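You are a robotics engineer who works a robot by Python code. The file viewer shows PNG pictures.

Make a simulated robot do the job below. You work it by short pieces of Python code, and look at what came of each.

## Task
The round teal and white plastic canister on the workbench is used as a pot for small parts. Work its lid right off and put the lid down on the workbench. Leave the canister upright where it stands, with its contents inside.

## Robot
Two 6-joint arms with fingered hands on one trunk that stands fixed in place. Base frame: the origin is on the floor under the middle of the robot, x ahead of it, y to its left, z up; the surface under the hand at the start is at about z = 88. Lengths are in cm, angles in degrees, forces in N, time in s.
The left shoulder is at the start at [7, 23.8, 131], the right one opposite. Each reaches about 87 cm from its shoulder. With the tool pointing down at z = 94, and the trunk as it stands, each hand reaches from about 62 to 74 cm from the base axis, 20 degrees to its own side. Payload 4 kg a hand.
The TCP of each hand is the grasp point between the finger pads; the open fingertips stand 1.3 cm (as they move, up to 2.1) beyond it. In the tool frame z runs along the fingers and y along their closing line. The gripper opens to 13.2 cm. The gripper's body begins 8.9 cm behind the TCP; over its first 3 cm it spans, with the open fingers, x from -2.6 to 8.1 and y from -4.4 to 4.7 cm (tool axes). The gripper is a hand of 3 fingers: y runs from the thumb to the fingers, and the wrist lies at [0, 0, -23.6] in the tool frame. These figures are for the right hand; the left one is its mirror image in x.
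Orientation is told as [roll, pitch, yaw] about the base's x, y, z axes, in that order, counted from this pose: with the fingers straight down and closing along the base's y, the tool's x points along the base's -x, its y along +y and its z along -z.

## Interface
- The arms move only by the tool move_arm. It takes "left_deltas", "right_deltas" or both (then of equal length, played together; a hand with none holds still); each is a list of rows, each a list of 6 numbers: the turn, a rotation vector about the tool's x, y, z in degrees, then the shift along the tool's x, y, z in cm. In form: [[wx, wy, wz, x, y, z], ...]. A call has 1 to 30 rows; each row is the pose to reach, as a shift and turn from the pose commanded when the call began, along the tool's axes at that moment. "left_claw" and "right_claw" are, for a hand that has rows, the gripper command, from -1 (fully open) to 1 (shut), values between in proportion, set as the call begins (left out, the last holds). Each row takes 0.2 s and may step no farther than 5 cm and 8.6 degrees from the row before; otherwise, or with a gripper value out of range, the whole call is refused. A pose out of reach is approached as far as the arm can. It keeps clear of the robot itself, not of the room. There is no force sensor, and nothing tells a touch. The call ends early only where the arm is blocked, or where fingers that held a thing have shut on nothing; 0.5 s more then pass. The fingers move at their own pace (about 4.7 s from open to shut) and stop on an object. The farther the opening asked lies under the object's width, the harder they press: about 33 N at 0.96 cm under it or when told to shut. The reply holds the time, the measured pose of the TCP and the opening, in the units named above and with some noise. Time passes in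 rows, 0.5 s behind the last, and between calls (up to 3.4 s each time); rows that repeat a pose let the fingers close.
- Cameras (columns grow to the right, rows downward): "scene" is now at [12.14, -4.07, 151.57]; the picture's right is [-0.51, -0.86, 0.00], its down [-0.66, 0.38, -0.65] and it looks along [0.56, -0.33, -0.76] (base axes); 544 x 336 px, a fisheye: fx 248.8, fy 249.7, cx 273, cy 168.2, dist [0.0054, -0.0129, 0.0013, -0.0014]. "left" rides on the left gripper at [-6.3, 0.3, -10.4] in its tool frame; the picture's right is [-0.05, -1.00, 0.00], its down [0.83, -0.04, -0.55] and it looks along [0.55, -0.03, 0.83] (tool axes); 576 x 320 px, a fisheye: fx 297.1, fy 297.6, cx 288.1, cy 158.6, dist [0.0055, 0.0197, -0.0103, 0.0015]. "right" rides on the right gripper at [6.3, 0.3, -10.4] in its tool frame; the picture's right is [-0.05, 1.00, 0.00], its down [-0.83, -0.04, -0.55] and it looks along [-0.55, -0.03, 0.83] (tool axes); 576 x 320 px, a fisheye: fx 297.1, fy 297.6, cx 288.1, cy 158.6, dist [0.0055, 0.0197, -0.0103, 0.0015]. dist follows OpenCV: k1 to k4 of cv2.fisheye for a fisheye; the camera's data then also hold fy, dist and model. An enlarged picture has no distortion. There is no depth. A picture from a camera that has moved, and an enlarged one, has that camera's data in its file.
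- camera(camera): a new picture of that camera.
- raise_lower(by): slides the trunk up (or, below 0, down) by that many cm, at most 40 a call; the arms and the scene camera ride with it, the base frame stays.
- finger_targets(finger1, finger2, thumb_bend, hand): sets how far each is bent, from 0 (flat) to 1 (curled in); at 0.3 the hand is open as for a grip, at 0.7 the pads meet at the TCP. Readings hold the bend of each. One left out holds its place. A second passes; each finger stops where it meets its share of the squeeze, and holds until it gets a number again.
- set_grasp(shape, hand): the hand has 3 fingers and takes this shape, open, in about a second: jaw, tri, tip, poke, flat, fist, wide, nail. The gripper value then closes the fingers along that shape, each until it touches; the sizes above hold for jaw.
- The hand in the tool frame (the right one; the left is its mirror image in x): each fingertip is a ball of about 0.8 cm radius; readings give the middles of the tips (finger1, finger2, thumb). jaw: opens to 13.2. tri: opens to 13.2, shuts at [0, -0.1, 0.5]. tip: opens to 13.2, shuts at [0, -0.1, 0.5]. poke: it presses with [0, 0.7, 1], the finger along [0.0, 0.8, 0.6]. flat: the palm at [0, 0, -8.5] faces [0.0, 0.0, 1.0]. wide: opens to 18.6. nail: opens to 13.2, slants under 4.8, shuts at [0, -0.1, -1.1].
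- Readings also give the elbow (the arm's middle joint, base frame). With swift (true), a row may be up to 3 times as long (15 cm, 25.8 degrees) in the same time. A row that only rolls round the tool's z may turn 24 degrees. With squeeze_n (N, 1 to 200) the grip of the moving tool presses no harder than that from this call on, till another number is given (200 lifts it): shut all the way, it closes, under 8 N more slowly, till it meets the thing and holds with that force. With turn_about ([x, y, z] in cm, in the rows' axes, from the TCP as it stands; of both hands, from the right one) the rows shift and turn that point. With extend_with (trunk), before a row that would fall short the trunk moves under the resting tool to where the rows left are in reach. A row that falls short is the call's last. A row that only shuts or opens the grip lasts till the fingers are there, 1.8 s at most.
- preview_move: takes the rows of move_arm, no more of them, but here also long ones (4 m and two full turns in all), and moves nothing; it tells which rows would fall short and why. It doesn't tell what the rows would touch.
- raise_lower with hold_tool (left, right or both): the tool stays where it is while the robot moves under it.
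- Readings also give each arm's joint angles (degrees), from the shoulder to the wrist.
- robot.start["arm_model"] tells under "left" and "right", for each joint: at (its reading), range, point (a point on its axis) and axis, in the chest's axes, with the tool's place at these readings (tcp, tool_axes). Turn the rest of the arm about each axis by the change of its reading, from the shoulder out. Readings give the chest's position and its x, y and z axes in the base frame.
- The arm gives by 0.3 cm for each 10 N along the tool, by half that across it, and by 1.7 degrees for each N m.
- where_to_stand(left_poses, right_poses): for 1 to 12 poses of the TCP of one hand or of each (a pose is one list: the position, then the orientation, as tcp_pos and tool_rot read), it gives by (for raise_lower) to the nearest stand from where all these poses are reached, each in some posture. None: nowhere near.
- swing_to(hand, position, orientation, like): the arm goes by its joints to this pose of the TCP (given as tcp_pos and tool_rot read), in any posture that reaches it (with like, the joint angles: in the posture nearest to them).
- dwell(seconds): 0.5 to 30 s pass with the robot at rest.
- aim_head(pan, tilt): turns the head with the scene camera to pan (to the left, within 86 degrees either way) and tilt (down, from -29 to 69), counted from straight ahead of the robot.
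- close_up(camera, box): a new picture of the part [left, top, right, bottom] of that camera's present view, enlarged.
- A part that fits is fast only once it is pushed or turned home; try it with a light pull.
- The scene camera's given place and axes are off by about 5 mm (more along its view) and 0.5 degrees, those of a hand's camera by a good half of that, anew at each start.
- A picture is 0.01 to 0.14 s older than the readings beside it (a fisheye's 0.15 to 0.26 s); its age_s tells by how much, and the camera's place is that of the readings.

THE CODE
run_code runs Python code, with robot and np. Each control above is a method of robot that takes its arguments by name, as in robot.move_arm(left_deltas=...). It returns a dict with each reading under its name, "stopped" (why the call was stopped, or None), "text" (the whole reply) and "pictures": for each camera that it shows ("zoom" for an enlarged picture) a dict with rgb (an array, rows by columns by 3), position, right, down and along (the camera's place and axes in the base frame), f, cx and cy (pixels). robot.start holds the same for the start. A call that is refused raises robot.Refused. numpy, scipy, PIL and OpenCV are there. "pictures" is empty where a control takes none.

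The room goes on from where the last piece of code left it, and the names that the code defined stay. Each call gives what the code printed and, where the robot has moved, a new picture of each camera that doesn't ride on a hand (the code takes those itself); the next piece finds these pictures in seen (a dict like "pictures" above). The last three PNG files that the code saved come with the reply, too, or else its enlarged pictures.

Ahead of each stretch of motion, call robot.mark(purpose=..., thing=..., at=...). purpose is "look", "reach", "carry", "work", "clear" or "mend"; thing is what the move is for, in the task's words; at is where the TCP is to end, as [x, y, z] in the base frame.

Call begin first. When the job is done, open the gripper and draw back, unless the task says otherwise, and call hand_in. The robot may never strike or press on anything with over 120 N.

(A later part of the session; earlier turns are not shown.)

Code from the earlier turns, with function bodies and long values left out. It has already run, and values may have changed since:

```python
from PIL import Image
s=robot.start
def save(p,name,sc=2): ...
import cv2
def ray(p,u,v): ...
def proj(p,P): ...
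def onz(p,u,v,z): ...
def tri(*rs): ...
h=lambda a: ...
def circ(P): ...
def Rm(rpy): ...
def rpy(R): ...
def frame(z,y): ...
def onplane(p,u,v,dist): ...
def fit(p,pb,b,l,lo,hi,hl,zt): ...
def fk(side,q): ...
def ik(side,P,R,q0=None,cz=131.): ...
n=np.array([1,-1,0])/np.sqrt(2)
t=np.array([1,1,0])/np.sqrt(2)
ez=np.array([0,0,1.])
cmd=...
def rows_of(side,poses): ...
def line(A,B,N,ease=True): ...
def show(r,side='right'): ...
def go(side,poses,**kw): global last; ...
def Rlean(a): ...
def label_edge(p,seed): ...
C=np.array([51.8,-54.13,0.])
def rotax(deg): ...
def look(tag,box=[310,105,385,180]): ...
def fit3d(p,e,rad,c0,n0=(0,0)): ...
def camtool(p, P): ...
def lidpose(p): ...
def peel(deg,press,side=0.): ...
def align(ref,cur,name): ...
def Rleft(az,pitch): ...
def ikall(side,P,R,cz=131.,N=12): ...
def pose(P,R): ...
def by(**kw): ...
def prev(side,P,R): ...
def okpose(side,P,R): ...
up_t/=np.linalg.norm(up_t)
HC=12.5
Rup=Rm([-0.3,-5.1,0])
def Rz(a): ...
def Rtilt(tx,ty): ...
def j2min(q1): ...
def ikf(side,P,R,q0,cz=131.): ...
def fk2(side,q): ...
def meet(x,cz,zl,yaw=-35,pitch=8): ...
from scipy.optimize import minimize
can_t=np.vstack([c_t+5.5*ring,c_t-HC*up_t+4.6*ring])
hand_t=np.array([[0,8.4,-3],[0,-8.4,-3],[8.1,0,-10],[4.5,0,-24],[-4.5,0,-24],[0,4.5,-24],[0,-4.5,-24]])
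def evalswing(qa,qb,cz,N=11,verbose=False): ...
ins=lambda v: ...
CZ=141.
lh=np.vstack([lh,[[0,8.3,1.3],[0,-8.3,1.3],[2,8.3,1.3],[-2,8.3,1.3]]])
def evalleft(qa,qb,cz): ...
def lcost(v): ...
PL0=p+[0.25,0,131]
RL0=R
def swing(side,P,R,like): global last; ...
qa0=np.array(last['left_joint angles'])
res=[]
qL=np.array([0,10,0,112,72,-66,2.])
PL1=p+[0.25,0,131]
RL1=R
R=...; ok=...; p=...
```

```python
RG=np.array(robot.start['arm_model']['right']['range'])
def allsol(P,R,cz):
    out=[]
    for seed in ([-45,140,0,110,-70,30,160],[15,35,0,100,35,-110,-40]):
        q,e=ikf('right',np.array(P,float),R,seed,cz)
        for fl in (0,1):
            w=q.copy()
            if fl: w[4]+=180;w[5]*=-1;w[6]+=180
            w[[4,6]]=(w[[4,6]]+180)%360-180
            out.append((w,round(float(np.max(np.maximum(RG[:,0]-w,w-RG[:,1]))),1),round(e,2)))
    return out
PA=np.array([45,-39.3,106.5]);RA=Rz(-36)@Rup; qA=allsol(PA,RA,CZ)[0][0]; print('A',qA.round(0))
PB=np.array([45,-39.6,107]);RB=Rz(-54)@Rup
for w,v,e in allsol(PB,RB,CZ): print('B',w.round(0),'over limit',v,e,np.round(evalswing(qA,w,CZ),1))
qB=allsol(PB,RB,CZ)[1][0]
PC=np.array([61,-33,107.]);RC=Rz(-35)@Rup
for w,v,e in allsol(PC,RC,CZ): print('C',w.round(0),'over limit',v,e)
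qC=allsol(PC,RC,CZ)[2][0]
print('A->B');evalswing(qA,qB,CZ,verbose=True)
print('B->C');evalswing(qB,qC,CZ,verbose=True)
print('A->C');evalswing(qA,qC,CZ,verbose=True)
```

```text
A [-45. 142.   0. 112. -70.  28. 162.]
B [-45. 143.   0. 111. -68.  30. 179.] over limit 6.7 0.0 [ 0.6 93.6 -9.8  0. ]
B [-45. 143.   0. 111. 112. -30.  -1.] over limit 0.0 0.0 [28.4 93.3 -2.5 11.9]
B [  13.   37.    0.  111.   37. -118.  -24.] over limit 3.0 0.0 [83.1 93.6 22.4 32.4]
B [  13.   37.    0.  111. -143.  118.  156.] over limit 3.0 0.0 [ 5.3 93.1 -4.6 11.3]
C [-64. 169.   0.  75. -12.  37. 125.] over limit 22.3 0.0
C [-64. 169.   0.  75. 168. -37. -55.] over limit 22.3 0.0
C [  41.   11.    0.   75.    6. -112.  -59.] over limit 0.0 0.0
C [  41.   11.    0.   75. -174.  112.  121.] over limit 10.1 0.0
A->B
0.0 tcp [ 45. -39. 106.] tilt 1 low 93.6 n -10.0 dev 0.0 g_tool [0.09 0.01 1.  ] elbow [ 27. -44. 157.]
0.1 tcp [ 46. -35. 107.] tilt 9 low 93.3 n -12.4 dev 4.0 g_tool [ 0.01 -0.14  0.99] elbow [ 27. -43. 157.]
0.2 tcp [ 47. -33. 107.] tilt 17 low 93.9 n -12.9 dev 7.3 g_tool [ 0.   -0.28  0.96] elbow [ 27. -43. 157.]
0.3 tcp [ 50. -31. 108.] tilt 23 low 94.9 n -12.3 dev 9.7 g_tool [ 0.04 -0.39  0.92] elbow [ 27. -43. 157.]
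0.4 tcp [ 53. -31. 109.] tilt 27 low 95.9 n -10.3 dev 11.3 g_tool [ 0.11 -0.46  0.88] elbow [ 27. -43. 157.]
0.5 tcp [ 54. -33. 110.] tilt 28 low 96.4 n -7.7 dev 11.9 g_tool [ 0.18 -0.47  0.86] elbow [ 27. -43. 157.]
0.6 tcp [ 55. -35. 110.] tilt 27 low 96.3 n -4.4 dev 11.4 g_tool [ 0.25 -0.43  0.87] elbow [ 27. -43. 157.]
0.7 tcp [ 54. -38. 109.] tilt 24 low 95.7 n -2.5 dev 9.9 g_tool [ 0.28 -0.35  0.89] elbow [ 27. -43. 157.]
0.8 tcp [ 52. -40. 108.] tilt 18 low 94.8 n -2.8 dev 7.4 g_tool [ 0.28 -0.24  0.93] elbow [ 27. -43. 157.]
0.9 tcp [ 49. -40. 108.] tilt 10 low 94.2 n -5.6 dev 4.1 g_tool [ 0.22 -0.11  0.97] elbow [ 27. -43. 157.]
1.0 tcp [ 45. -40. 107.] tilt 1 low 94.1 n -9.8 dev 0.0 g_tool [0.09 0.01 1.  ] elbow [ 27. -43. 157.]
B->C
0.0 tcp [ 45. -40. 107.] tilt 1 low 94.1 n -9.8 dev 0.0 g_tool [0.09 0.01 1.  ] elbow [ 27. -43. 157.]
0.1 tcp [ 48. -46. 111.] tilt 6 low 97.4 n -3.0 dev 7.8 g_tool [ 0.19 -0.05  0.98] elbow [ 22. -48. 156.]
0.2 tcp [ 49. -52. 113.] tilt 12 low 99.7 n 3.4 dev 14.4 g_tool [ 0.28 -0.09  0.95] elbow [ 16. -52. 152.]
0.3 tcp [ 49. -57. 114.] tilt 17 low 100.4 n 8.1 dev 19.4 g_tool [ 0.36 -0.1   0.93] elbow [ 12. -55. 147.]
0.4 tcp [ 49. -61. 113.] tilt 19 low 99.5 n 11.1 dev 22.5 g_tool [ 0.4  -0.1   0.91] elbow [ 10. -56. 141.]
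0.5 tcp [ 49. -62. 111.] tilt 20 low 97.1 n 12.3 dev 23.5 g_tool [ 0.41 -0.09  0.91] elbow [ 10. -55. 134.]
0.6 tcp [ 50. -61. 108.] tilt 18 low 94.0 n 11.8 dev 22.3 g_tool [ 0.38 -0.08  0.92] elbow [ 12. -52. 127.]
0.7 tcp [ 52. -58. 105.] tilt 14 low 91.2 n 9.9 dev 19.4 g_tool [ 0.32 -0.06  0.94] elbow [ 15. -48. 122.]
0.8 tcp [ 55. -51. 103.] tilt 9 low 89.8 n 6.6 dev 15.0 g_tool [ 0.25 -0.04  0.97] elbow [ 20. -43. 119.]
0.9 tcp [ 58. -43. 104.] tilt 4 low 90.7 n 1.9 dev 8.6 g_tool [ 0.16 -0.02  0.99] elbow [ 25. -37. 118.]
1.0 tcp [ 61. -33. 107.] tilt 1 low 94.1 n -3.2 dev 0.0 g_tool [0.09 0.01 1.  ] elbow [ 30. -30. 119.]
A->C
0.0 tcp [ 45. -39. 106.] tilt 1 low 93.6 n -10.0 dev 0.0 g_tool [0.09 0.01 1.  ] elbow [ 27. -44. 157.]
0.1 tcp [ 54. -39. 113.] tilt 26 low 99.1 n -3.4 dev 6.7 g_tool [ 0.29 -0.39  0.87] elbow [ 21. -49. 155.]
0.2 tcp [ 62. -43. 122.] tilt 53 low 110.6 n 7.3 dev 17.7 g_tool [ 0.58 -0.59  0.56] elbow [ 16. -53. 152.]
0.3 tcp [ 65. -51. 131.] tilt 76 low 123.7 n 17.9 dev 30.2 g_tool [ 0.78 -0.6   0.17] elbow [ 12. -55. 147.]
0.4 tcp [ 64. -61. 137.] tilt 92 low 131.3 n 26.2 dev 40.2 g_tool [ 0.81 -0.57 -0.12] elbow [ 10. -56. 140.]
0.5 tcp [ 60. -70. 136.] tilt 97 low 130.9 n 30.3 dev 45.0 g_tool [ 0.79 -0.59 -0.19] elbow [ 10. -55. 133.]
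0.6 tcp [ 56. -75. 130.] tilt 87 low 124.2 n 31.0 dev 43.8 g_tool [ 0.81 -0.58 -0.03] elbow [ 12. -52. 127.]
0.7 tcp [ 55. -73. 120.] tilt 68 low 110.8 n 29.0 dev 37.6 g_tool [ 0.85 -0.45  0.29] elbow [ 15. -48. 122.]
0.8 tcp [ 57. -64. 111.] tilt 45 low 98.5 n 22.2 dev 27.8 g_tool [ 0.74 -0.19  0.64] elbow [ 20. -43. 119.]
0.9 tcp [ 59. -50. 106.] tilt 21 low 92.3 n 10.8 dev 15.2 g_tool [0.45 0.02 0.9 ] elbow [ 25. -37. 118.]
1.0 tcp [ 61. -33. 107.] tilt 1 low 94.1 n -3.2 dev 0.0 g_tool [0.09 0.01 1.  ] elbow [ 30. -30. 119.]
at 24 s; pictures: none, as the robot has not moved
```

```python
chz=np.array([0.25,0,CZ])
def PR(q): p,R,_,_=fk2('right',q); return p+chz,R
def uniq(q):
    P,R=PR(q); return sorted(v for w,v,e in allsol(P,R,CZ))[1]
for qB,qC in [([-39,143,0,119,112,-28,0],[8,24,0,116,24,-108,0]),([-39,143,0,119,112,-28,0],[10,24,0,120,24,-110,0]),([-37,143,0,122,108,-30,0],[12,24,0,112,24,-110,0]),([-37,143,0,122,108,-30,0],[16,24,0,106,24,-110,0])]:
    qB=np.array(qB,float);qC=np.array(qC,float)
    print(PR(qB)[0],PR(qC)[0],uniq(qB),uniq(qC),np.round(evalswing(qA,qB,CZ),1),np.round(evalswing(qB,qC,CZ),1))
evalswing(qA,qB,CZ,verbose=True);evalswing(qB,qC,CZ,verbose=True)
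for q in (qB,qC):
    for w,v,e in allsol(*PR(q),CZ): print(w.round(0),v,e)
```

```text
[ 43.52 -35.35 109.43] [ 47.76 -32.71 103.82] 5.5 8.0 [29.5 93.6 -6.8 10.8] [14.5 89.9 -6.4  9.5]
[ 43.52 -35.35 109.43] [ 48.55 -31.96 107.16] 5.5 8.0 [29.5 93.6 -6.8 10.8] [17.  92.6 -7.   8.2]
[ 42.23 -35.09 110.1 ] [ 49.1  -33.73 104.42] 8.0 8.0 [29.6 93.6 -7.5 11.7] [15.2 90.8 -3.5 11.3]
[ 42.23 -35.09 110.1 ] [ 50.89 -35.   104.29] 8.0 8.0 [29.6 93.6 -7.5 11.7] [16.  90.8 -0.5 13.3]
0.0 tcp [ 45. -39. 106.] tilt 1 low 93.6 n -10.0 dev 0.0 g_tool [0.09 0.01 1.  ] elbow [ 27. -44. 157.]
0.1 tcp [ 45. -35. 107.] tilt 9 low 93.7 n -13.0 dev 3.2 g_tool [ 0.01 -0.15  0.99] elbow [ 27. -43. 157.]
0.2 tcp [ 47. -32. 108.] tilt 18 low 94.6 n -13.8 dev 6.1 g_tool [-0.   -0.29  0.96] elbow [ 27. -43. 157.]
0.3 tcp [ 49. -30. 110.] tilt 24 low 96.0 n -14.2 dev 8.7 g_tool [ 0.03 -0.41  0.91] elbow [ 26. -43. 158.]
0.4 tcp [ 51. -29. 111.] tilt 28 low 97.4 n -13.0 dev 10.7 g_tool [ 0.09 -0.47  0.88] elbow [ 26. -43. 158.]
0.5 tcp [ 53. -30. 112.] tilt 30 low 98.3 n -11.2 dev 11.7 g_tool [ 0.16 -0.49  0.86] elbow [ 26. -43. 158.]
0.6 tcp [ 53. -32. 112.] tilt 28 low 98.5 n -9.0 dev 11.5 g_tool [ 0.22 -0.46  0.86] elbow [ 26. -43. 159.]
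0.7 tcp [ 52. -34. 112.] tilt 25 low 98.1 n -7.5 dev 10.0 g_tool [ 0.26 -0.38  0.89] elbow [ 26. -43. 159.]
0.8 tcp [ 50. -35. 111.] tilt 18 low 97.4 n -8.0 dev 7.3 g_tool [ 0.25 -0.27  0.93] elbow [ 25. -43. 159.]
0.9 tcp [ 47. -36. 110.] tilt 10 low 96.9 n -10.8 dev 3.8 g_tool [ 0.19 -0.15  0.97] elbow [ 25. -43. 159.]
1.0 tcp [ 42. -35. 110.] tilt 2 low 97.1 n -14.9 dev 0.0 g_tool [ 0.06 -0.03  1.  ] elbow [ 25. -43. 160.]
0.0 tcp [ 42. -35. 110.] tilt 2 low 97.1 n -14.9 dev 0.0 g_tool [ 0.06 -0.03  1.  ] elbow [ 25. -43. 160.]
0.1 tcp [ 43. -39. 111.] tilt 4 low 98.4 n -11.6 dev 3.9 g_tool [ 0.11 -0.07  0.99] elbow [ 21. -48. 157.]
0.2 tcp [ 44. -42. 112.] tilt 7 low 98.9 n -8.5 dev 7.4 g_tool [ 0.15 -0.11  0.98] elbow [ 17. -52. 154.]
0.3 tcp [ 45. -45. 112.] tilt 11 low 98.7 n -5.4 dev 10.2 g_tool [ 0.19 -0.15  0.97] elbow [ 13. -54. 149.]
0.4 tcp [ 46. -47. 112.] tilt 13 low 98.0 n -2.9 dev 12.3 g_tool [ 0.22 -0.19  0.96] elbow [ 11. -56. 143.]
0.5 tcp [ 46. -48. 110.] tilt 15 low 96.7 n -1.3 dev 13.3 g_tool [ 0.24 -0.22  0.95] elbow [  9. -56. 137.]
0.6 tcp [ 47. -48. 109.] tilt 16 low 95.0 n -0.5 dev 13.3 g_tool [ 0.23 -0.24  0.94] elbow [  9. -54. 131.]
0.7 tcp [ 48. -47. 107.] tilt 16 low 93.3 n -0.7 dev 12.1 g_tool [ 0.21 -0.25  0.95] elbow [ 10. -51. 125.]
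0.8 tcp [ 49. -44. 105.] tilt 15 low 91.8 n -2.2 dev 9.4 g_tool [ 0.17 -0.24  0.96] elbow [ 12. -47. 120.]
0.9 tcp [ 50. -40. 104.] tilt 13 low 90.8 n -4.9 dev 5.4 g_tool [ 0.11 -0.22  0.97] elbow [ 15. -43. 116.]
1.0 tcp [ 51. -35. 104.] tilt 11 low 90.9 n -8.8 dev 0.0 g_tool [ 0.05 -0.18  0.98] elbow [ 18. -37. 114.]
[-37. 143.   0. 122. -72.  30. 180.] 8.0 0.0
[-37. 143.   0. 122. 108. -30.  -0.] 0.0 0.0
[  12.   37.    0.  122.   43. -123.  -22.] 8.3 0.0
[  12.   37.    0.  122. -137.  123.  158.] 8.3 0.0
[ -54.  156.    0.  106.  -60.   13. -149.] 9.0 0.0
[-54. 156.   0. 106. 120. -13.  31.] 9.0 0.0
[  16.   24.    0.  106.   24. -110.   -0.] 0.0 0.0
[  16.   24.    0.  106. -156.  110.  180.] 8.0 0.0
at 24 s; pictures: none, as the robot has not moved
```

```python
qB=np.array([-37,143,0,122,108,-30,0.])
for qC in ([16,12,0,116,8,-109,-42],[20,10,0,110,7,-109,-42],[18,14,0,114,8,-109,-42]):
    qC=np.array(qC,float); print(PR(qC)[0],rpy(PR(qC)[1]),uniq(qC),np.round(evalswing(qB,qC,CZ),1))
print(rpy(PR(qB)[1]))
qC=np.array([16,12,0,116,8,-109,-42.]); evalswing(qB,qC,CZ,verbose=True)
m=meet([65,-8,4,-5.5,-80],CZ,110.5,pitch=14); print(m[0],m[1].round(0),m[3].round(0)); MR,ML=m[4],m[5]
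q=qC
for P,R in line(PR(qC),MR,10):
    q,e=ikf('right',P,R,q,CZ); print(P.round(0),q.round(0),round(q[1]-j2min(q[0]),1))
```

```text
[ 53.22 -29.89 108.74] [ 13.43 -19.18 -47.12] 8.0 [22.7 93.6 -1.4 10.9]
[ 55.21 -29.32 108.32] [ 13.08 -16.85 -48.13] 9.0 [22.8 93.2  1.  13.1]
[ 54.17 -31.68 109.43] [ 12.19 -20.52 -47.72] 8.0 [23.5 94.5  0.5 11.9]
[  1.84  -3.66 -47.2 ]
0.0 tcp [ 42. -35. 110.] tilt 2 low 97.1 n -14.9 dev 0.0 g_tool [ 0.06 -0.03  1.  ] elbow [ 25. -43. 160.]
0.1 tcp [ 43. -38. 111.] tilt 4 low 98.0 n -12.2 dev 3.3 g_tool [ 0.11 -0.07  0.99] elbow [ 20. -48. 157.]
0.2 tcp [ 44. -41. 111.] tilt 8 low 98.0 n -9.8 dev 6.0 g_tool [ 0.17 -0.11  0.98] elbow [ 16. -52. 153.]
0.3 tcp [ 45. -43. 111.] tilt 11 low 97.6 n -7.0 dev 8.2 g_tool [ 0.23 -0.14  0.96] elbow [ 13. -55. 147.]
0.4 tcp [ 46. -44. 110.] tilt 15 low 96.8 n -4.5 dev 9.8 g_tool [ 0.3  -0.15  0.94] elbow [ 10. -56. 141.]
0.5 tcp [ 47. -45. 109.] tilt 19 low 95.8 n -2.7 dev 10.7 g_tool [ 0.36 -0.17  0.92] elbow [  9. -55. 134.]
0.6 tcp [ 48. -44. 108.] tilt 21 low 94.8 n -1.6 dev 10.9 g_tool [ 0.4  -0.18  0.9 ] elbow [  9. -53. 127.]
0.7 tcp [ 50. -42. 108.] tilt 23 low 94.0 n -1.4 dev 10.0 g_tool [ 0.42 -0.19  0.89] elbow [ 10. -49. 121.]
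0.8 tcp [ 51. -39. 107.] tilt 23 low 93.6 n -2.5 dev 8.0 g_tool [ 0.42 -0.2   0.89] elbow [ 12. -44. 116.]
0.9 tcp [ 52. -35. 108.] tilt 21 low 93.9 n -4.9 dev 4.7 g_tool [ 0.38 -0.21  0.9 ] elbow [ 15. -37. 113.]
1.0 tcp [ 53. -30. 109.] tilt 19 low 95.1 n -8.7 dev 0.0 g_tool [ 0.33 -0.22  0.92] elbow [ 19. -30. 112.]
3.048458835067056 [  58.  -15.    0.   49.   -6. -108.  -44.] [ 43.  -9.   0.  37.  65. -71.   0.]
[ 54. -29. 109.] [  17.   10.    0.  115.    7. -110.  -43.] 18.7
[ 54. -28. 109.] [  20.    6.    0.  112.    3. -112.  -46.] 15.1
[ 56. -25. 109.] [  24.    1.    0.  107.   -2. -113.  -49.] 10.6
[ 57. -22. 109.] [  29.   -4.    0.  101.   -6. -115.  -50.] 7.3
[ 59. -19. 110.] [  34.   -8.    0.   92.   -9. -115.  -51.] 5.2
[ 61. -16. 110.] [  40.  -11.    0.   83.  -10. -114.  -50.] 3.5
[ 63. -13. 110.] [  46.  -13.    0.   72.  -10. -113.  -48.] 2.7
[ 64. -10. 111.] [  52.  -15.    0.   62.   -8. -111.  -46.] 2.6
[ 65.  -9. 111.] [  56.  -15.    0.   53.   -7. -109.  -44.] 3.0
[ 65.  -8. 111.] [  58.  -15.    0.   49.   -6. -108.  -44.] 3.2
at 24 s; pictures: none, as the robot has not moved
```

```python
home_cmd=(peel(2.4,0,.2)[0].copy(),cmd['right'][1].copy())
robot.mark(purpose='carry',thing='teal and white canister',at=[float(v) for v in MR[0]])
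r=robot.raise_lower(by=10); last=r; show(r); 
for k in cmd: cmd[k][0]=cmd[k][0]+ez*10
path=line(cmd['right'],(PA,RA),8)
q=np.array(r['right_joint angles'])
for P,R in path: q,e=ikf('right',P,R,q,CZ); print(q.round(0))
tx=robot.preview_move(right_deltas=rows_of('right',path))['text']; print(tx)
if 'every row' in tx:
    r=go('right',path)
    a=robot.camera(camera='right')['pictures']['right']; save(a,'r.png',2)
```

```text
t 25.5 stopped None {'tcp_pos': [51.96, -54.41, 112.76], 'tool_rot': [-0.3, -5.1, -45.1], 'width': 9.91, 'shape': 'jaw', 'bend': [0.39, 0.39, 0.4], 'fingertips': [[1.17, 5.93, 0.52], [-1.2, 5.94, 0.43], [-0.04, -6.07, 0.43]], 'joint angles': [-44.8, 133.3, 0.0, 81.4, -45.8, 47.5, 129.9], 'elbow': [24.61, -47.16, 154.5]} chest [0.48, -0.27, 141.04]
[-45. 133.   0.  83. -47.  47. 131.]
[-44. 133.   0.  87. -50.  45. 134.]
[-43. 133.   0.  93. -54.  42. 139.]
[-43. 134.   0.  99. -59.  39. 145.]
[-43. 136.   0. 104. -63.  35. 151.]
[-44. 139.   0. 108. -67.  32. 156.]
[-45. 141.   0. 111. -69.  29. 161.]
[-45. 142.   0. 112. -70.  28. 162.]
every row is in reach
right fingertips at the last pose, as now bent (base frame): [[47.8, -34.0, 105.8], [49.8, -35.4, 106.0], [41.7, -44.4, 106.0]]
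t 27.8 stopped None {'tcp_pos': [45.67, -39.36, 106.37], 'tool_rot': [-0.2, -4.9, -36.3], 'width': 9.94, 'shape': 'jaw', 'bend': [0.4, 0.4, 0.4], 'fingertips': [[1.23, 5.85, 0.65], [-1.21, 5.86, 0.43], [0.06, -6.18, 0.4]], 'joint angles': [-45.2, 142.4, 0.0, 111.5, -68.7, 28.3, 161.3], 'elbow': [27.27, -43.11, 156.79]} chest [0.43, -0.06, 140.94]
cmd [ 45.  -39.3 106.5] [ -0.3  -5.1 -36. ]
at 28 s; pictures: scene, r.png
```

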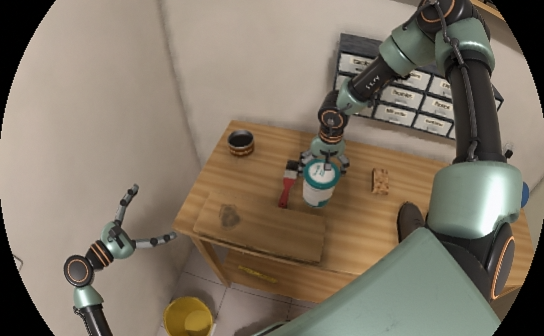

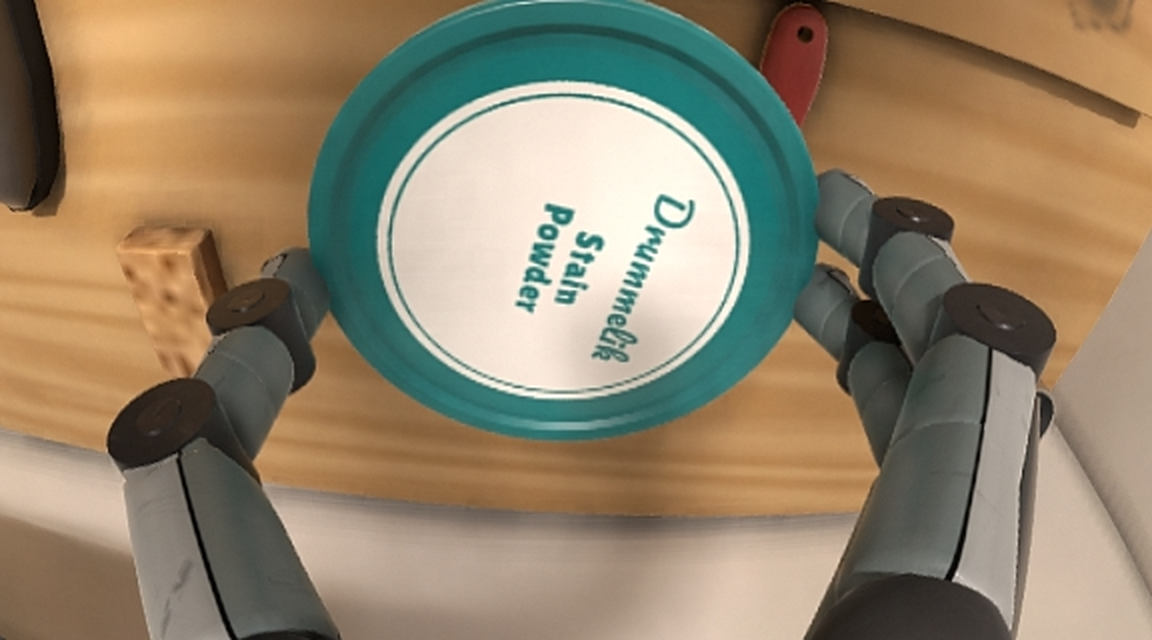

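```python
off=np.array(last['right_tcp_pos'])-PR(np.array(last['right_joint angles']))[0]; print('model offset',off)
P,R=PR(qB)
try:
    r=swing('right',P+off*0.7,R,qB)
    a=robot.camera(camera='right')['pictures']['right']; save(a,'r.png',2)
except robot.Refused as e: print('refused',e)
```

```text
model offset [ 0.29 -0.1  -0.48]
refused it found no way there; nothing moved
at 28 s; pictures: scene
```

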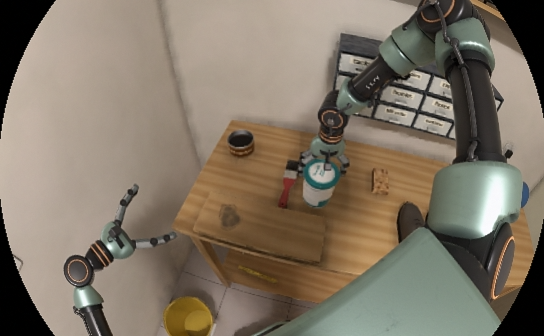

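```python
for q in ([-37,143,0,122,108,-30,0],[-35,138,0,118,108,-35,0],[-30,130,0,118,100,-42,0],[-25,115,0,118,95,-55,0],[-40,140,0,110,112,-35,0],[16,12,0,116,8,-109,-42],[16,12,0,116,8,-102,-42]):
    P,R=PR(np.array(q,float)); print(q,P,rpy(R)); print('   ',prev('right',P,R).split('\n')[0])
```

```text
[-37, 143, 0, 122, 108, -30, 0] [ 42.23 -35.09 110.1 ] [  1.84  -3.66 -47.2 ]
    right hand would fall short: row 1 (row 1: joint 6 at its end (1 is at the shoulder); short by 1.1 cm and 2.0 degrees; another posture of the arm reaches the last pose; with extend_with the robot looks for a place from which the rows are in reach)
[-35, 138, 0, 118, 108, -35, 0] [ 43.96 -38.08 111.21] [  2.39  -4.98 -52.61]
    right hand would fall short: row 1 (row 1: joint 6 at its end (1 is at the shoulder); short by 1.4 cm and 5.0 degrees; another posture of the arm reaches the last pose; with extend_with the robot looks for a place from which the rows are in reach)
[-30, 130, 0, 118, 100, -42, 0] [ 44.31 -40.82 112.7 ] [  2.86  -7.98 -51.75]
    right hand would fall short: row 1 (row 1: joint 6 at its end (1 is at the shoulder); short by 2.0 cm and 5.0 degrees; another posture of the arm reaches the last pose; with extend_with the robot looks for a place from which the rows are in reach)
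[-25, 115, 0, 118, 95, -55, 0] [ 41.19 -42.8  111.54] [  1.41  -3.94 -56.72]
    right hand would fall short: row 1 (row 1: joint 6 at its end (1 is at the shoulder); short by 2.3 cm and 7.0 degrees; another posture of the arm reaches the last pose; with extend_with the robot looks for a place from which the rows are in reach)
[-40, 140, 0, 110, 112, -35, 0] [ 46.52 -41.53 110.18] [  0.88  -7.12 -58.6 ]
    right hand would fall short: row 1 (row 1: joint 6 at its end (1 is at the shoulder); short by 1.2 cm and 7.0 degrees; another posture of the arm reaches the last pose; with extend_with the robot looks for a place from which the rows are in reach)
[16, 12, 0, 116, 8, -109, -42] [ 53.22 -29.89 108.74] [ 13.43 -19.18 -47.12]
    right hand would fall short: row 1 (row 1: joint 2, 6 at its end (1 is at the shoulder); short by 10.1 cm and 17.0 degrees; another posture of the arm reaches the last pose; with extend_with the robot looks for a place from which the rows are in reach)
[16, 12, 0, 116, 8, -102, -42] [ 55.81 -29.67 110.  ] [ 19.15 -23.67 -48.53]
    right hand would fall short: row 1 (row 1: joint 2, 6 at its end (1 is at the shoulder); short by 11.7 cm and 22.0 degrees; another posture of the arm reaches the last pose; with extend_with the robot looks for a place from which the rows are in reach)
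at 28 s; pictures: scene
```

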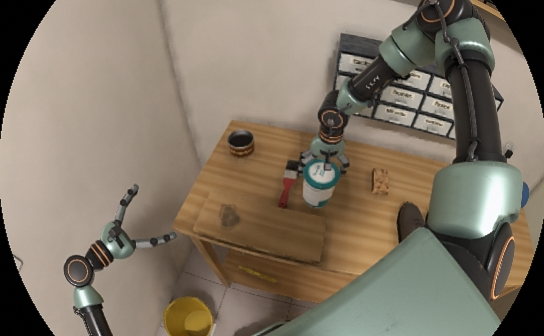

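```python
def metr(side,qa,qb):
    qa=np.array(qa,float);qb=np.array(qb,float); pa,Ra,_,_=fk2(side,qa);pb,Rb,_,_=fk2(side,qb); rv=cv2.Rodrigues(Ra.T@Rb)[0]; o=[]
    for u in np.linspace(0,1,41):
        p,R,pts,_=fk2(side,qa+(qb-qa)*u); d=pb-pa;k=np.clip((p-pa)@d/(d@d),0,1); Rs=Ra@cv2.Rodrigues(rv*u)[0]
        o.append([np.linalg.norm(p-pa-k*d),np.linalg.norm(p-pa-u*d),min(pa[2],pb[2])-p[2],np.degrees(np.linalg.norm(cv2.Rodrigues(Rs.T@R)[0])),np.degrees(np.arccos(np.clip(Rs[:,2]@R[:,2],-1,1)))])
    return np.max(o,0).round(1)
l0=s['left_joint angles'];l1_=[-57.1,145.3,0,134.7,118.1,66.8,54.6]
print('L1 wanted',metr('left',l0,[-17,33,0,134,63,-38,50]))
print('L1 alt',metr('left',l0,[-57,145.3,0,134,-61,-68,-124]))
print('L1 alt2',metr('left',l0,[-17,33,0,134,-117,38,-130]))
print('L1 ran',metr('left',l0,l1_))
print('L2 ran',metr('left',l1_,[0,10,0,112,72,-66,2]))
print('R1 refused',metr('right',last['right_joint angles'],qB))
```

```text
L1 wanted [ 12.1  12.3   0.  177.9  50. ]
L1 alt [ 6.1  8.1  3.1 12.8 10.6]
L1 alt2 [ 7.6  7.6  4.4 21.7 20.6]
L1 ran [ 18.3  19.9   0.  177.5  71.5]
L2 ran [13.4 16.6  1.5 17.8 17.3]
R1 refused [11.9 12.   0.  29.3 29.3]
at 28 s; pictures: none, as the robot has not moved
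```

```python
q0=np.array(last['right_joint angles'],float); P0m,R0m=PR(q0)
def rel(q):
    P,R=PR(q); Pc,Rc=cmd['right']; return (Pc+Rc@R0m.T@(P-P0m), Rc@R0m.T@R)
J6=[27,24,20,16,12,4.5,-3.5,-11,-16,-20,-24,-28,-31]; J5=[-59,-44,-26,-5,15,15,15,15,34,55,75,92,104]
qs=[]
for a,b in zip(J5,J6):
    u=(a-q0[4])/(104-q0[4]); q=q0+(qB-q0)*u; q[1]=q0[1]-3*u*u; q[4]=a;q[5]=b;q[6]=q0[6]*(1-u)+2*u; qs.append(q)
qB2=qs[-1]
def steps(path,side='right'):
    pp=[tuple(cmd[side])]+path; return np.array([[np.linalg.norm(b[0]-a[0]),np.degrees(np.linalg.norm(cv2.Rodrigues(a[1].T@b[1])[0]))] for a,b in zip(pp,pp[1:])])
path1=[rel(q) for q in qs]; print(steps(path1).max(0)); print(robot.preview_move(right_deltas=rows_of('right',path1))['text'])
for N in (10,12,14,16,17):
    path2=path1+[rel(qB2+(qC-qB2)*u) for u in np.linspace(0,1,N+1)[1:]]
    print(N,steps(path2).max(0),robot.preview_move(right_deltas=rows_of('right',path2))['text'].split('\n')[0])
```

```text
[3.82 8.45]
every row is in reach
right fingertips at the last pose, as now bent (base frame): [[45.5, -31.1, 108.7], [47.1, -32.9, 108.9], [37.4, -40.1, 108.4]]
10 [5.45 8.45] right hand would fall short: row 22, 23 (row 22: joint 2 at its end (1 is at the shoulder); short by 2.7 cm and 1.0 degrees; another posture of the arm reaches the last pose; with extend_with the robot looks for a place from which the rows are in reach)
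12 [4.62 8.45] every row is in reach
14 [4.01 8.45] every row is in reach
16 [3.82 8.45] every row is in reach
17 [3.82 8.45] every row is in reach
at 28 s; pictures: scene
```

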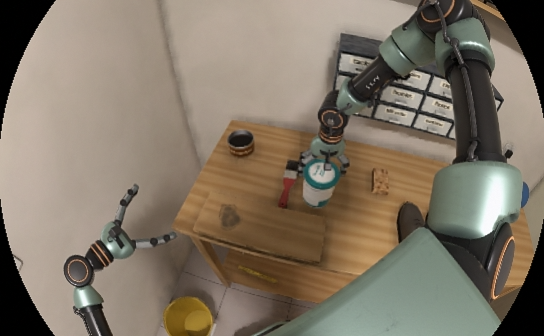

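```python
def clear(path):
    o=[]
    for P,R in path:
        W=P+can_t@R.T;Hh=P+hand_t@R.T; o.append([np.degrees(np.arccos(np.clip((R@up_t)[2],-1,1))),-W[:,2].min(),((np.vstack([W,Hh])-C)@n).max()])
    return np.max(o,0)
c_=clear(path1); print('tilt, -lowest, n',c_)
assert c_[0]<36 and c_[1]<-92.5 and c_[2]<2
r=go('right',path1)
a=robot.camera(camera='right')['pictures']['right']; save(a,'r.png',2)
```

```text
tilt, -lowest, n [ 32.18 -93.5   -3.67]
t 31.2 stopped None {'tcp_pos': [41.73, -35.96, 109.29], 'tool_rot': [2.7, -3.6, -47.9], 'width': 9.93, 'shape': 'jaw', 'bend': [0.4, 0.4, 0.4], 'fingertips': [[1.16, 5.77, 0.67], [-1.2, 5.78, 0.52], [0.01, -6.26, 0.37]], 'joint angles': [-36.2, 137.5, 0.0, 123.0, 101.2, -32.2, 3.5], 'elbow': [23.56, -45.52, 158.31]} chest [0.23, -0.12, 140.87]
cmd [ 41.68 -35.79 109.2 ] [  2.55  -3.58 -47.82]
at 31 s; pictures: scene, r.png
```

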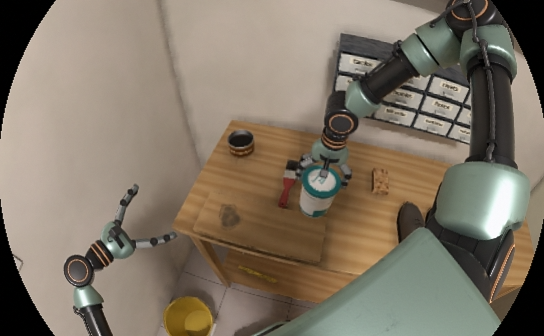

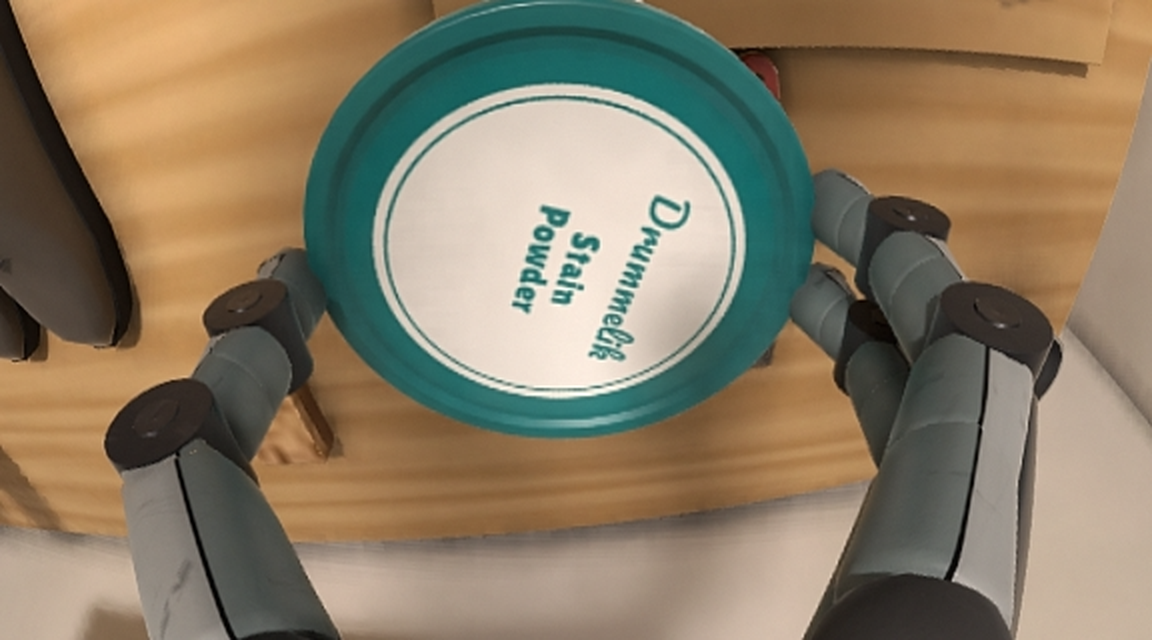

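```python
q0=np.array(last['right_joint angles'],float); P0m,R0m=PR(q0)
qM=m[1]; qC=np.array([17,12,0,115,8,-108,-42.])
from scipy.interpolate import PchipInterpolator
qmid=(q0+qC)/2; qmid[5]-=8
qD=np.array([36,-7,0,89,-5,-109,-46.])
sp=PchipInterpolator([0,.29,.58,.77,1],np.array([q0,qmid,qC,qD,qM]))
v=np.ones(30);v[:3]=[.3,.6,.85];v[-4:]=[.8,.6,.4,.2]; us=np.cumsum(v)/v.sum()
pathR=[rel(sp(u)) for u in us]
for u in us[1::3]: q=sp(u); print(q.round(0),rel(q)[0].round(0),round(q[1]-j2min(q[0]),1))
preL=(ML[0]-10*ML[1][:,2],ML[1])
pathL=[tuple(cmd['left'])]*16+line(cmd['left'],preL,14)
c_=clear(pathR); print(steps(pathR).max(0),steps(pathL,'left').max(0),c_,pathR[-1][0],MR[0],preL[0])
tx=robot.preview_move(right_deltas=rows_of('right',pathR),left_deltas=rows_of('left',pathL))['text']; print(tx)
def go2(pl,pr,**kw):
    global last
    r=robot.move_arm(left_deltas=rows_of('left',pl),right_deltas=rows_of('right',pr),**kw); last=r
    for k,p in (('left',pl),('right',pr)): cmd[k]=[p[-1][0].copy(),p[-1][1].copy()]; show(r,k); print('cmd',cmd[k][0],rpy(cmd[k][1]))
    if r['stopped']: print(r['text'])
    return r
if 'every row' in tx and c_[0]<30 and c_[1]<-92.3 and c_[2]<2.5:
    r=go2(pathL,pathR); print(r['text'][:300])
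    a=robot.camera(camera='right')['pictures']['right']; save(a,'r.png',2)
    b=robot.camera(camera='left')['pictures']['left']; save(b,'l.png',2)
```

```text
[-33. 130.   0. 123.  96. -38.   1.] [ 42. -38. 110.] 138.2
[-23. 107.   0. 121.  79. -57.  -7.] [ 43. -44. 110.] 115.2
[-13.  83.   0. 120.  61. -73. -16.] [ 44. -46. 109.] 90.9
[ -3.  57.   0. 118.  42. -88. -26.] [ 47. -45. 107.] 65.5
[   7.   31.    0.  117.   22. -102.  -36.] [ 50. -38. 106.] 38.8
[  18.   11.    0.  115.    7. -108.  -42.] [ 55. -29. 109.] 19.4
[  29.   -2.    0.  101.   -2. -109.  -45.] [ 60. -23. 110.] 9.7
[  40.   -9.    0.   82.   -5. -109.  -46.] [ 63. -16. 110.] 5.7
[  51.  -14.    0.   63.   -6. -108.  -45.] [ 65. -10. 110.] 3.0
[  57.  -15.    0.   51.   -6. -108.  -44.] [ 65.  -8. 110.] 3.1
[3.58 3.18] [1.49 3.63] [ 20.7  -91.94  -2.29] [ 65.16  -8.   110.25] [ 65.16  -8.13 110.8 ] [ 63.14   1.43 107.31]
right hand would fall short: row 14, 15, 16, 17, 18, 19, 20, 21, 22, 23, 24, 25, 26, 27, 28, 29, 30 (row 14: joint 2 at its end (1 is at the shoulder); short by 0.9 cm and 0.0 degrees; another posture of the arm reaches the last pose; with extend_with the robot looks for a place from which the rows are in reach)
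left fingertips at the last pose, as now bent (base frame): [[70.6, 1.9, 107.9], [70.4, 2.7, 105.6], [55.8, -0.3, 107.6]]
right fingertips at the last pose, as now bent (base frame): [[67.7, -2.7, 109.8], [69.7, -4.1, 109.7], [61.8, -13.3, 109.6]]
at 31 s; pictures: scene
```

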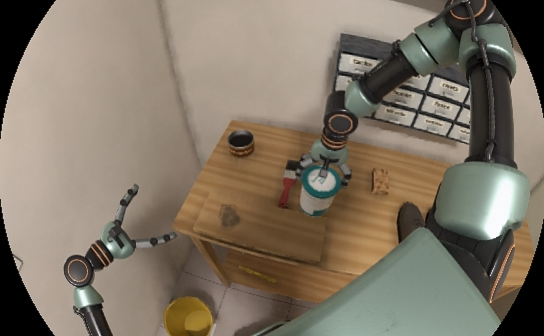

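```python
def mk(bump,dj6,lift):
    qmid=(q0+qC)/2; qmid[5]-=dj6; qmid[0]+=lift; qc=qC.copy(); qc[0]+=1
    sp=PchipInterpolator([0,.29,.58,.77,1],np.array([q0,qmid,qc,qD,qM])); out=[]
    for u in us:
        q=sp(u);P,R=rel(q); out.append((P+np.array([0,-bump*np.exp(-((q[1]-88)/30)**2),0]),R))
    return out
for dj6,lift in [(8,3),(3,3),(0,1)]:
    o=[]
    for bump in (0,.2,.4,.6,.8,1.0,1.3):
        p_=mk(bump,dj6,lift); tx=robot.preview_move(right_deltas=rows_of('right',p_))['text']; o.append((bump,'ok' if 'every row' in tx else tx[29:40]))
    print(dj6,lift,clear(p_),o)
```

```text
8 3 [ 21.41 -93.36  -0.16] [(0, 'row 14, 15,'), (0.2, 'row 14, 15,'), (0.4, 'row 14, 15,'), (0.6, 'row 14, 15,'), (0.8, 'row 14, 15,'), (1.0, 'ok'), (1.3, 'ok')]
3 3 [ 22.84 -93.55   0.56] [(0, 'row 14, 15,'), (0.2, 'row 14, 15,'), (0.4, 'row 14, 15,'), (0.6, 'row 14, 15,'), (0.8, 'row 14, 15,'), (1.0, 'ok'), (1.3, 'ok')]
0 1 [ 23.16 -93.13  -0.02] [(0, 'row 14, 15,'), (0.2, 'row 14, 15,'), (0.4, 'row 14, 15,'), (0.6, 'row 14, 15,'), (0.8, 'row 14, 15,'), (1.0, 'ok'), (1.3, 'ok')]
at 31 s; pictures: scene
```

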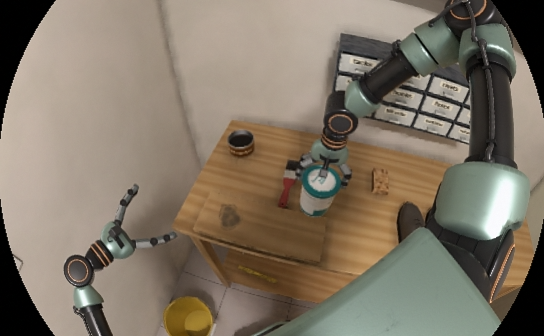

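```python
okb=[]
for bump in (1.0,1.15,1.3,1.45,1.6,1.8,2.0):
    p_=mk(bump,8,3); tx=robot.preview_move(right_deltas=rows_of('right',p_))['text']; print(bump,tx.split('\n')[0][:140])
    if 'every row' in tx: okb.append(bump)
bump=min(okb[len(okb)//2],1.45); pathR=mk(bump,8,3)
tx=robot.preview_move(right_deltas=rows_of('right',pathR),left_deltas=rows_of('left',pathL))['text']; print(bump,tx,steps(pathR).max(0))
if 'every row' in tx:
    r=go2(pathL,pathR); print(r['text'][:200])
    a=robot.camera(camera='right')['pictures']['right']; save(a,'r.png',2)
    b=robot.camera(camera='left')['pictures']['left']; save(b,'l.png',2)
```

```text
1.0 every row is in reach
1.15 every row is in reach
1.3 every row is in reach
1.45 every row is in reach
1.6 every row is in reach
1.8 right hand would fall short: row 7 (row 7: the arm can't take that pose from this posture; short by 0.7 cm and 1.0 degrees; another posture 
2.0 right hand would fall short: row 6, 7 (row 6: the arm can't take that pose from this posture; short by 0.4 cm and 1.0 degrees; another postu
1.3 every row is in reach
left fingertips at the last pose, as now bent (base frame): [[70.6, 1.9, 107.9], [70.4, 2.7, 105.6], [55.8, -0.3, 107.6]]
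right fingertips at the last pose, as now bent (base frame): [[67.7, -2.7, 109.8], [69.7, -4.1, 109.7], [61.8, -13.3, 109.6]] [3.41 3.33]
t 38.6 stopped None {'tcp_pos': [63.17, 1.43, 107.32], 'tool_rot': [-8.2, -69.6, -72.0], 'width': 13.19, 'shape': 'jaw', 'bend': [0.3, 0.3, 0.3], 'fingertips': [[-1.26, 7.4, 0.53], [1.21, 7.42, 0.48], [0.08, -7.57, 0.44]], 'joint angles': [33.9, -0.5, 0.0, 60.8, 68.6, -82.6, 10.6], 'elbow': [27.59, 23.59, 115.88]} chest [0.63, -0.04, 140.75]
cmd [ 63.14   1.43 107.31] [ -8.6  -69.67 -71.77]
t 38.6 stopped None {'tcp_pos': [65.57, -8.03, 110.19], 'tool_rot': [2.0, 1.6, -34.9], 'width': 9.93, 'shape': 'jaw', 'bend': [0.4, 0.4, 0.4], 'fingertips': [[1.16, 5.77, 0.67], [-1.2, 5.78, 0.52], [0.01, -6.26, 0.37]], 'joint angles': [57.8, -15.5, 0.0, 49.5, -6.1, -107.6, -43.8], 'elbow': [34.68, -15.09, 126.79]} chest [0.63, -0.04, 140.75]
cmd [ 65.16  -8.   110.25] [  1.64   1.63 -34.94]
time: 38.6
left_tcp_pos: [63.17, 1.43, 107.32]
left_tool_rot: [-8.2, -69.6, -72.0]
left_width: 13.19
left_shape: jaw
left_bend: [0.3, 0.3, 0.3]
left_fingertips: [[-1.26, 7.4, 0.53], [1.21, 7.42, 0.48]
at 39 s; pictures: scene, r.png, l.png
```

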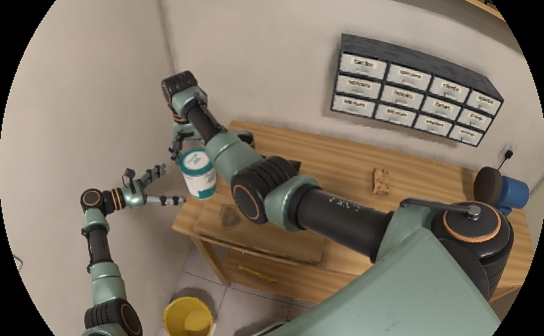

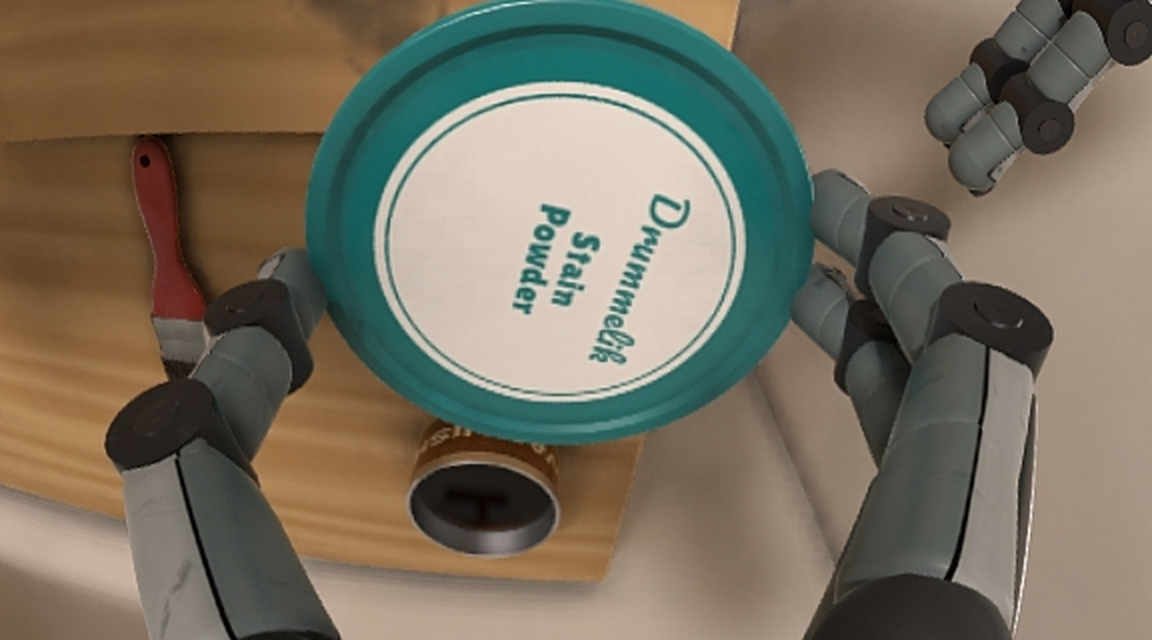

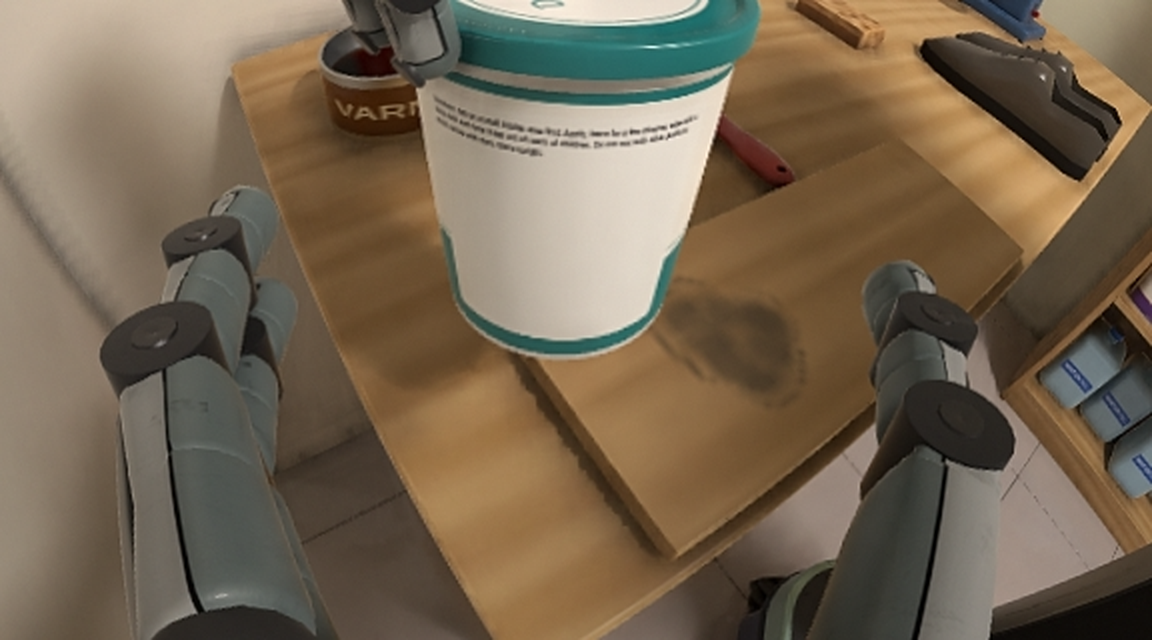

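```python
def lidpose(p):
    e=label_edge(p,(240,110)); c0=p['position']+12.3*ray(p,*e.mean(0))[1]; c,nn,err=fit3d(p,e,3.88,c0)
    print('label',c,'normal',nn,'err',round(err,2),'tool',camtool(p,c),camtool(p,c+nn*57.3)-camtool(p,c)); return c,nn
Lc,Ln=lidpose(a)
zl=robot.close_up(camera='left',box=[180,0,400,200])['pictures']['zoom']
def circle3(c,nn,r,N=120):
    u=np.cross(nn,[0,1,0]);u/=np.linalg.norm(u);v=np.cross(nn,u);an=np.linspace(0,2*np.pi,N); return c+r*(np.outer(np.cos(an),u)+np.outer(np.sin(an),v))
def overlay(p,items,name,sc=2):
    im=cv2.resize(p['rgb'],None,fx=sc,fy=sc,interpolation=cv2.INTER_CUBIC).copy()
    for pts in items:
        for u,v in proj(p,pts): cv2.circle(im,(int((u+.5)*sc),int((v+.5)*sc)),1,(255,0,0),-1)
    Image.fromarray(im).save(name)
def tipsof(side): return np.array(last[side+'_tcp_pos'])+np.array(last[side+'_fingertips'])@Rm(last[side+'_tool_rot']).T
items=[circle3(Lc,Ln,3.88),circle3(Lc-.75*Ln,Ln,5.4),circle3(Lc-HC*Ln,Ln,4.5),tipsof('left'),tipsof('right')]
overlay(zl,items,'zl.png'); overlay(b,items,'l.png')
Pl,Rl=np.array(last['left_tcp_pos']),cmd['left'][1]
print('axis in left tool',Rl.T@(Lc-6.5*Ln-Pl),Rl.T@Ln)
zz=robot.close_up(camera='left',box=[300,0,390,70])['pictures']['zoom']; save(zz,'zz.png',2)
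```

```text
label [ 65.01  -8.22 109.9 ] normal [ 0.06 -0.06  1.  ] err 0.04 tool [ 0.18 -0.18  0.31] [ -3.39   0.84 -57.19]
axis in left tool [ 0.45  0.01 10.12] [-0.96 -0.01 -0.27]
at 39 s; pictures: zl.png, l.png, zz.png
```

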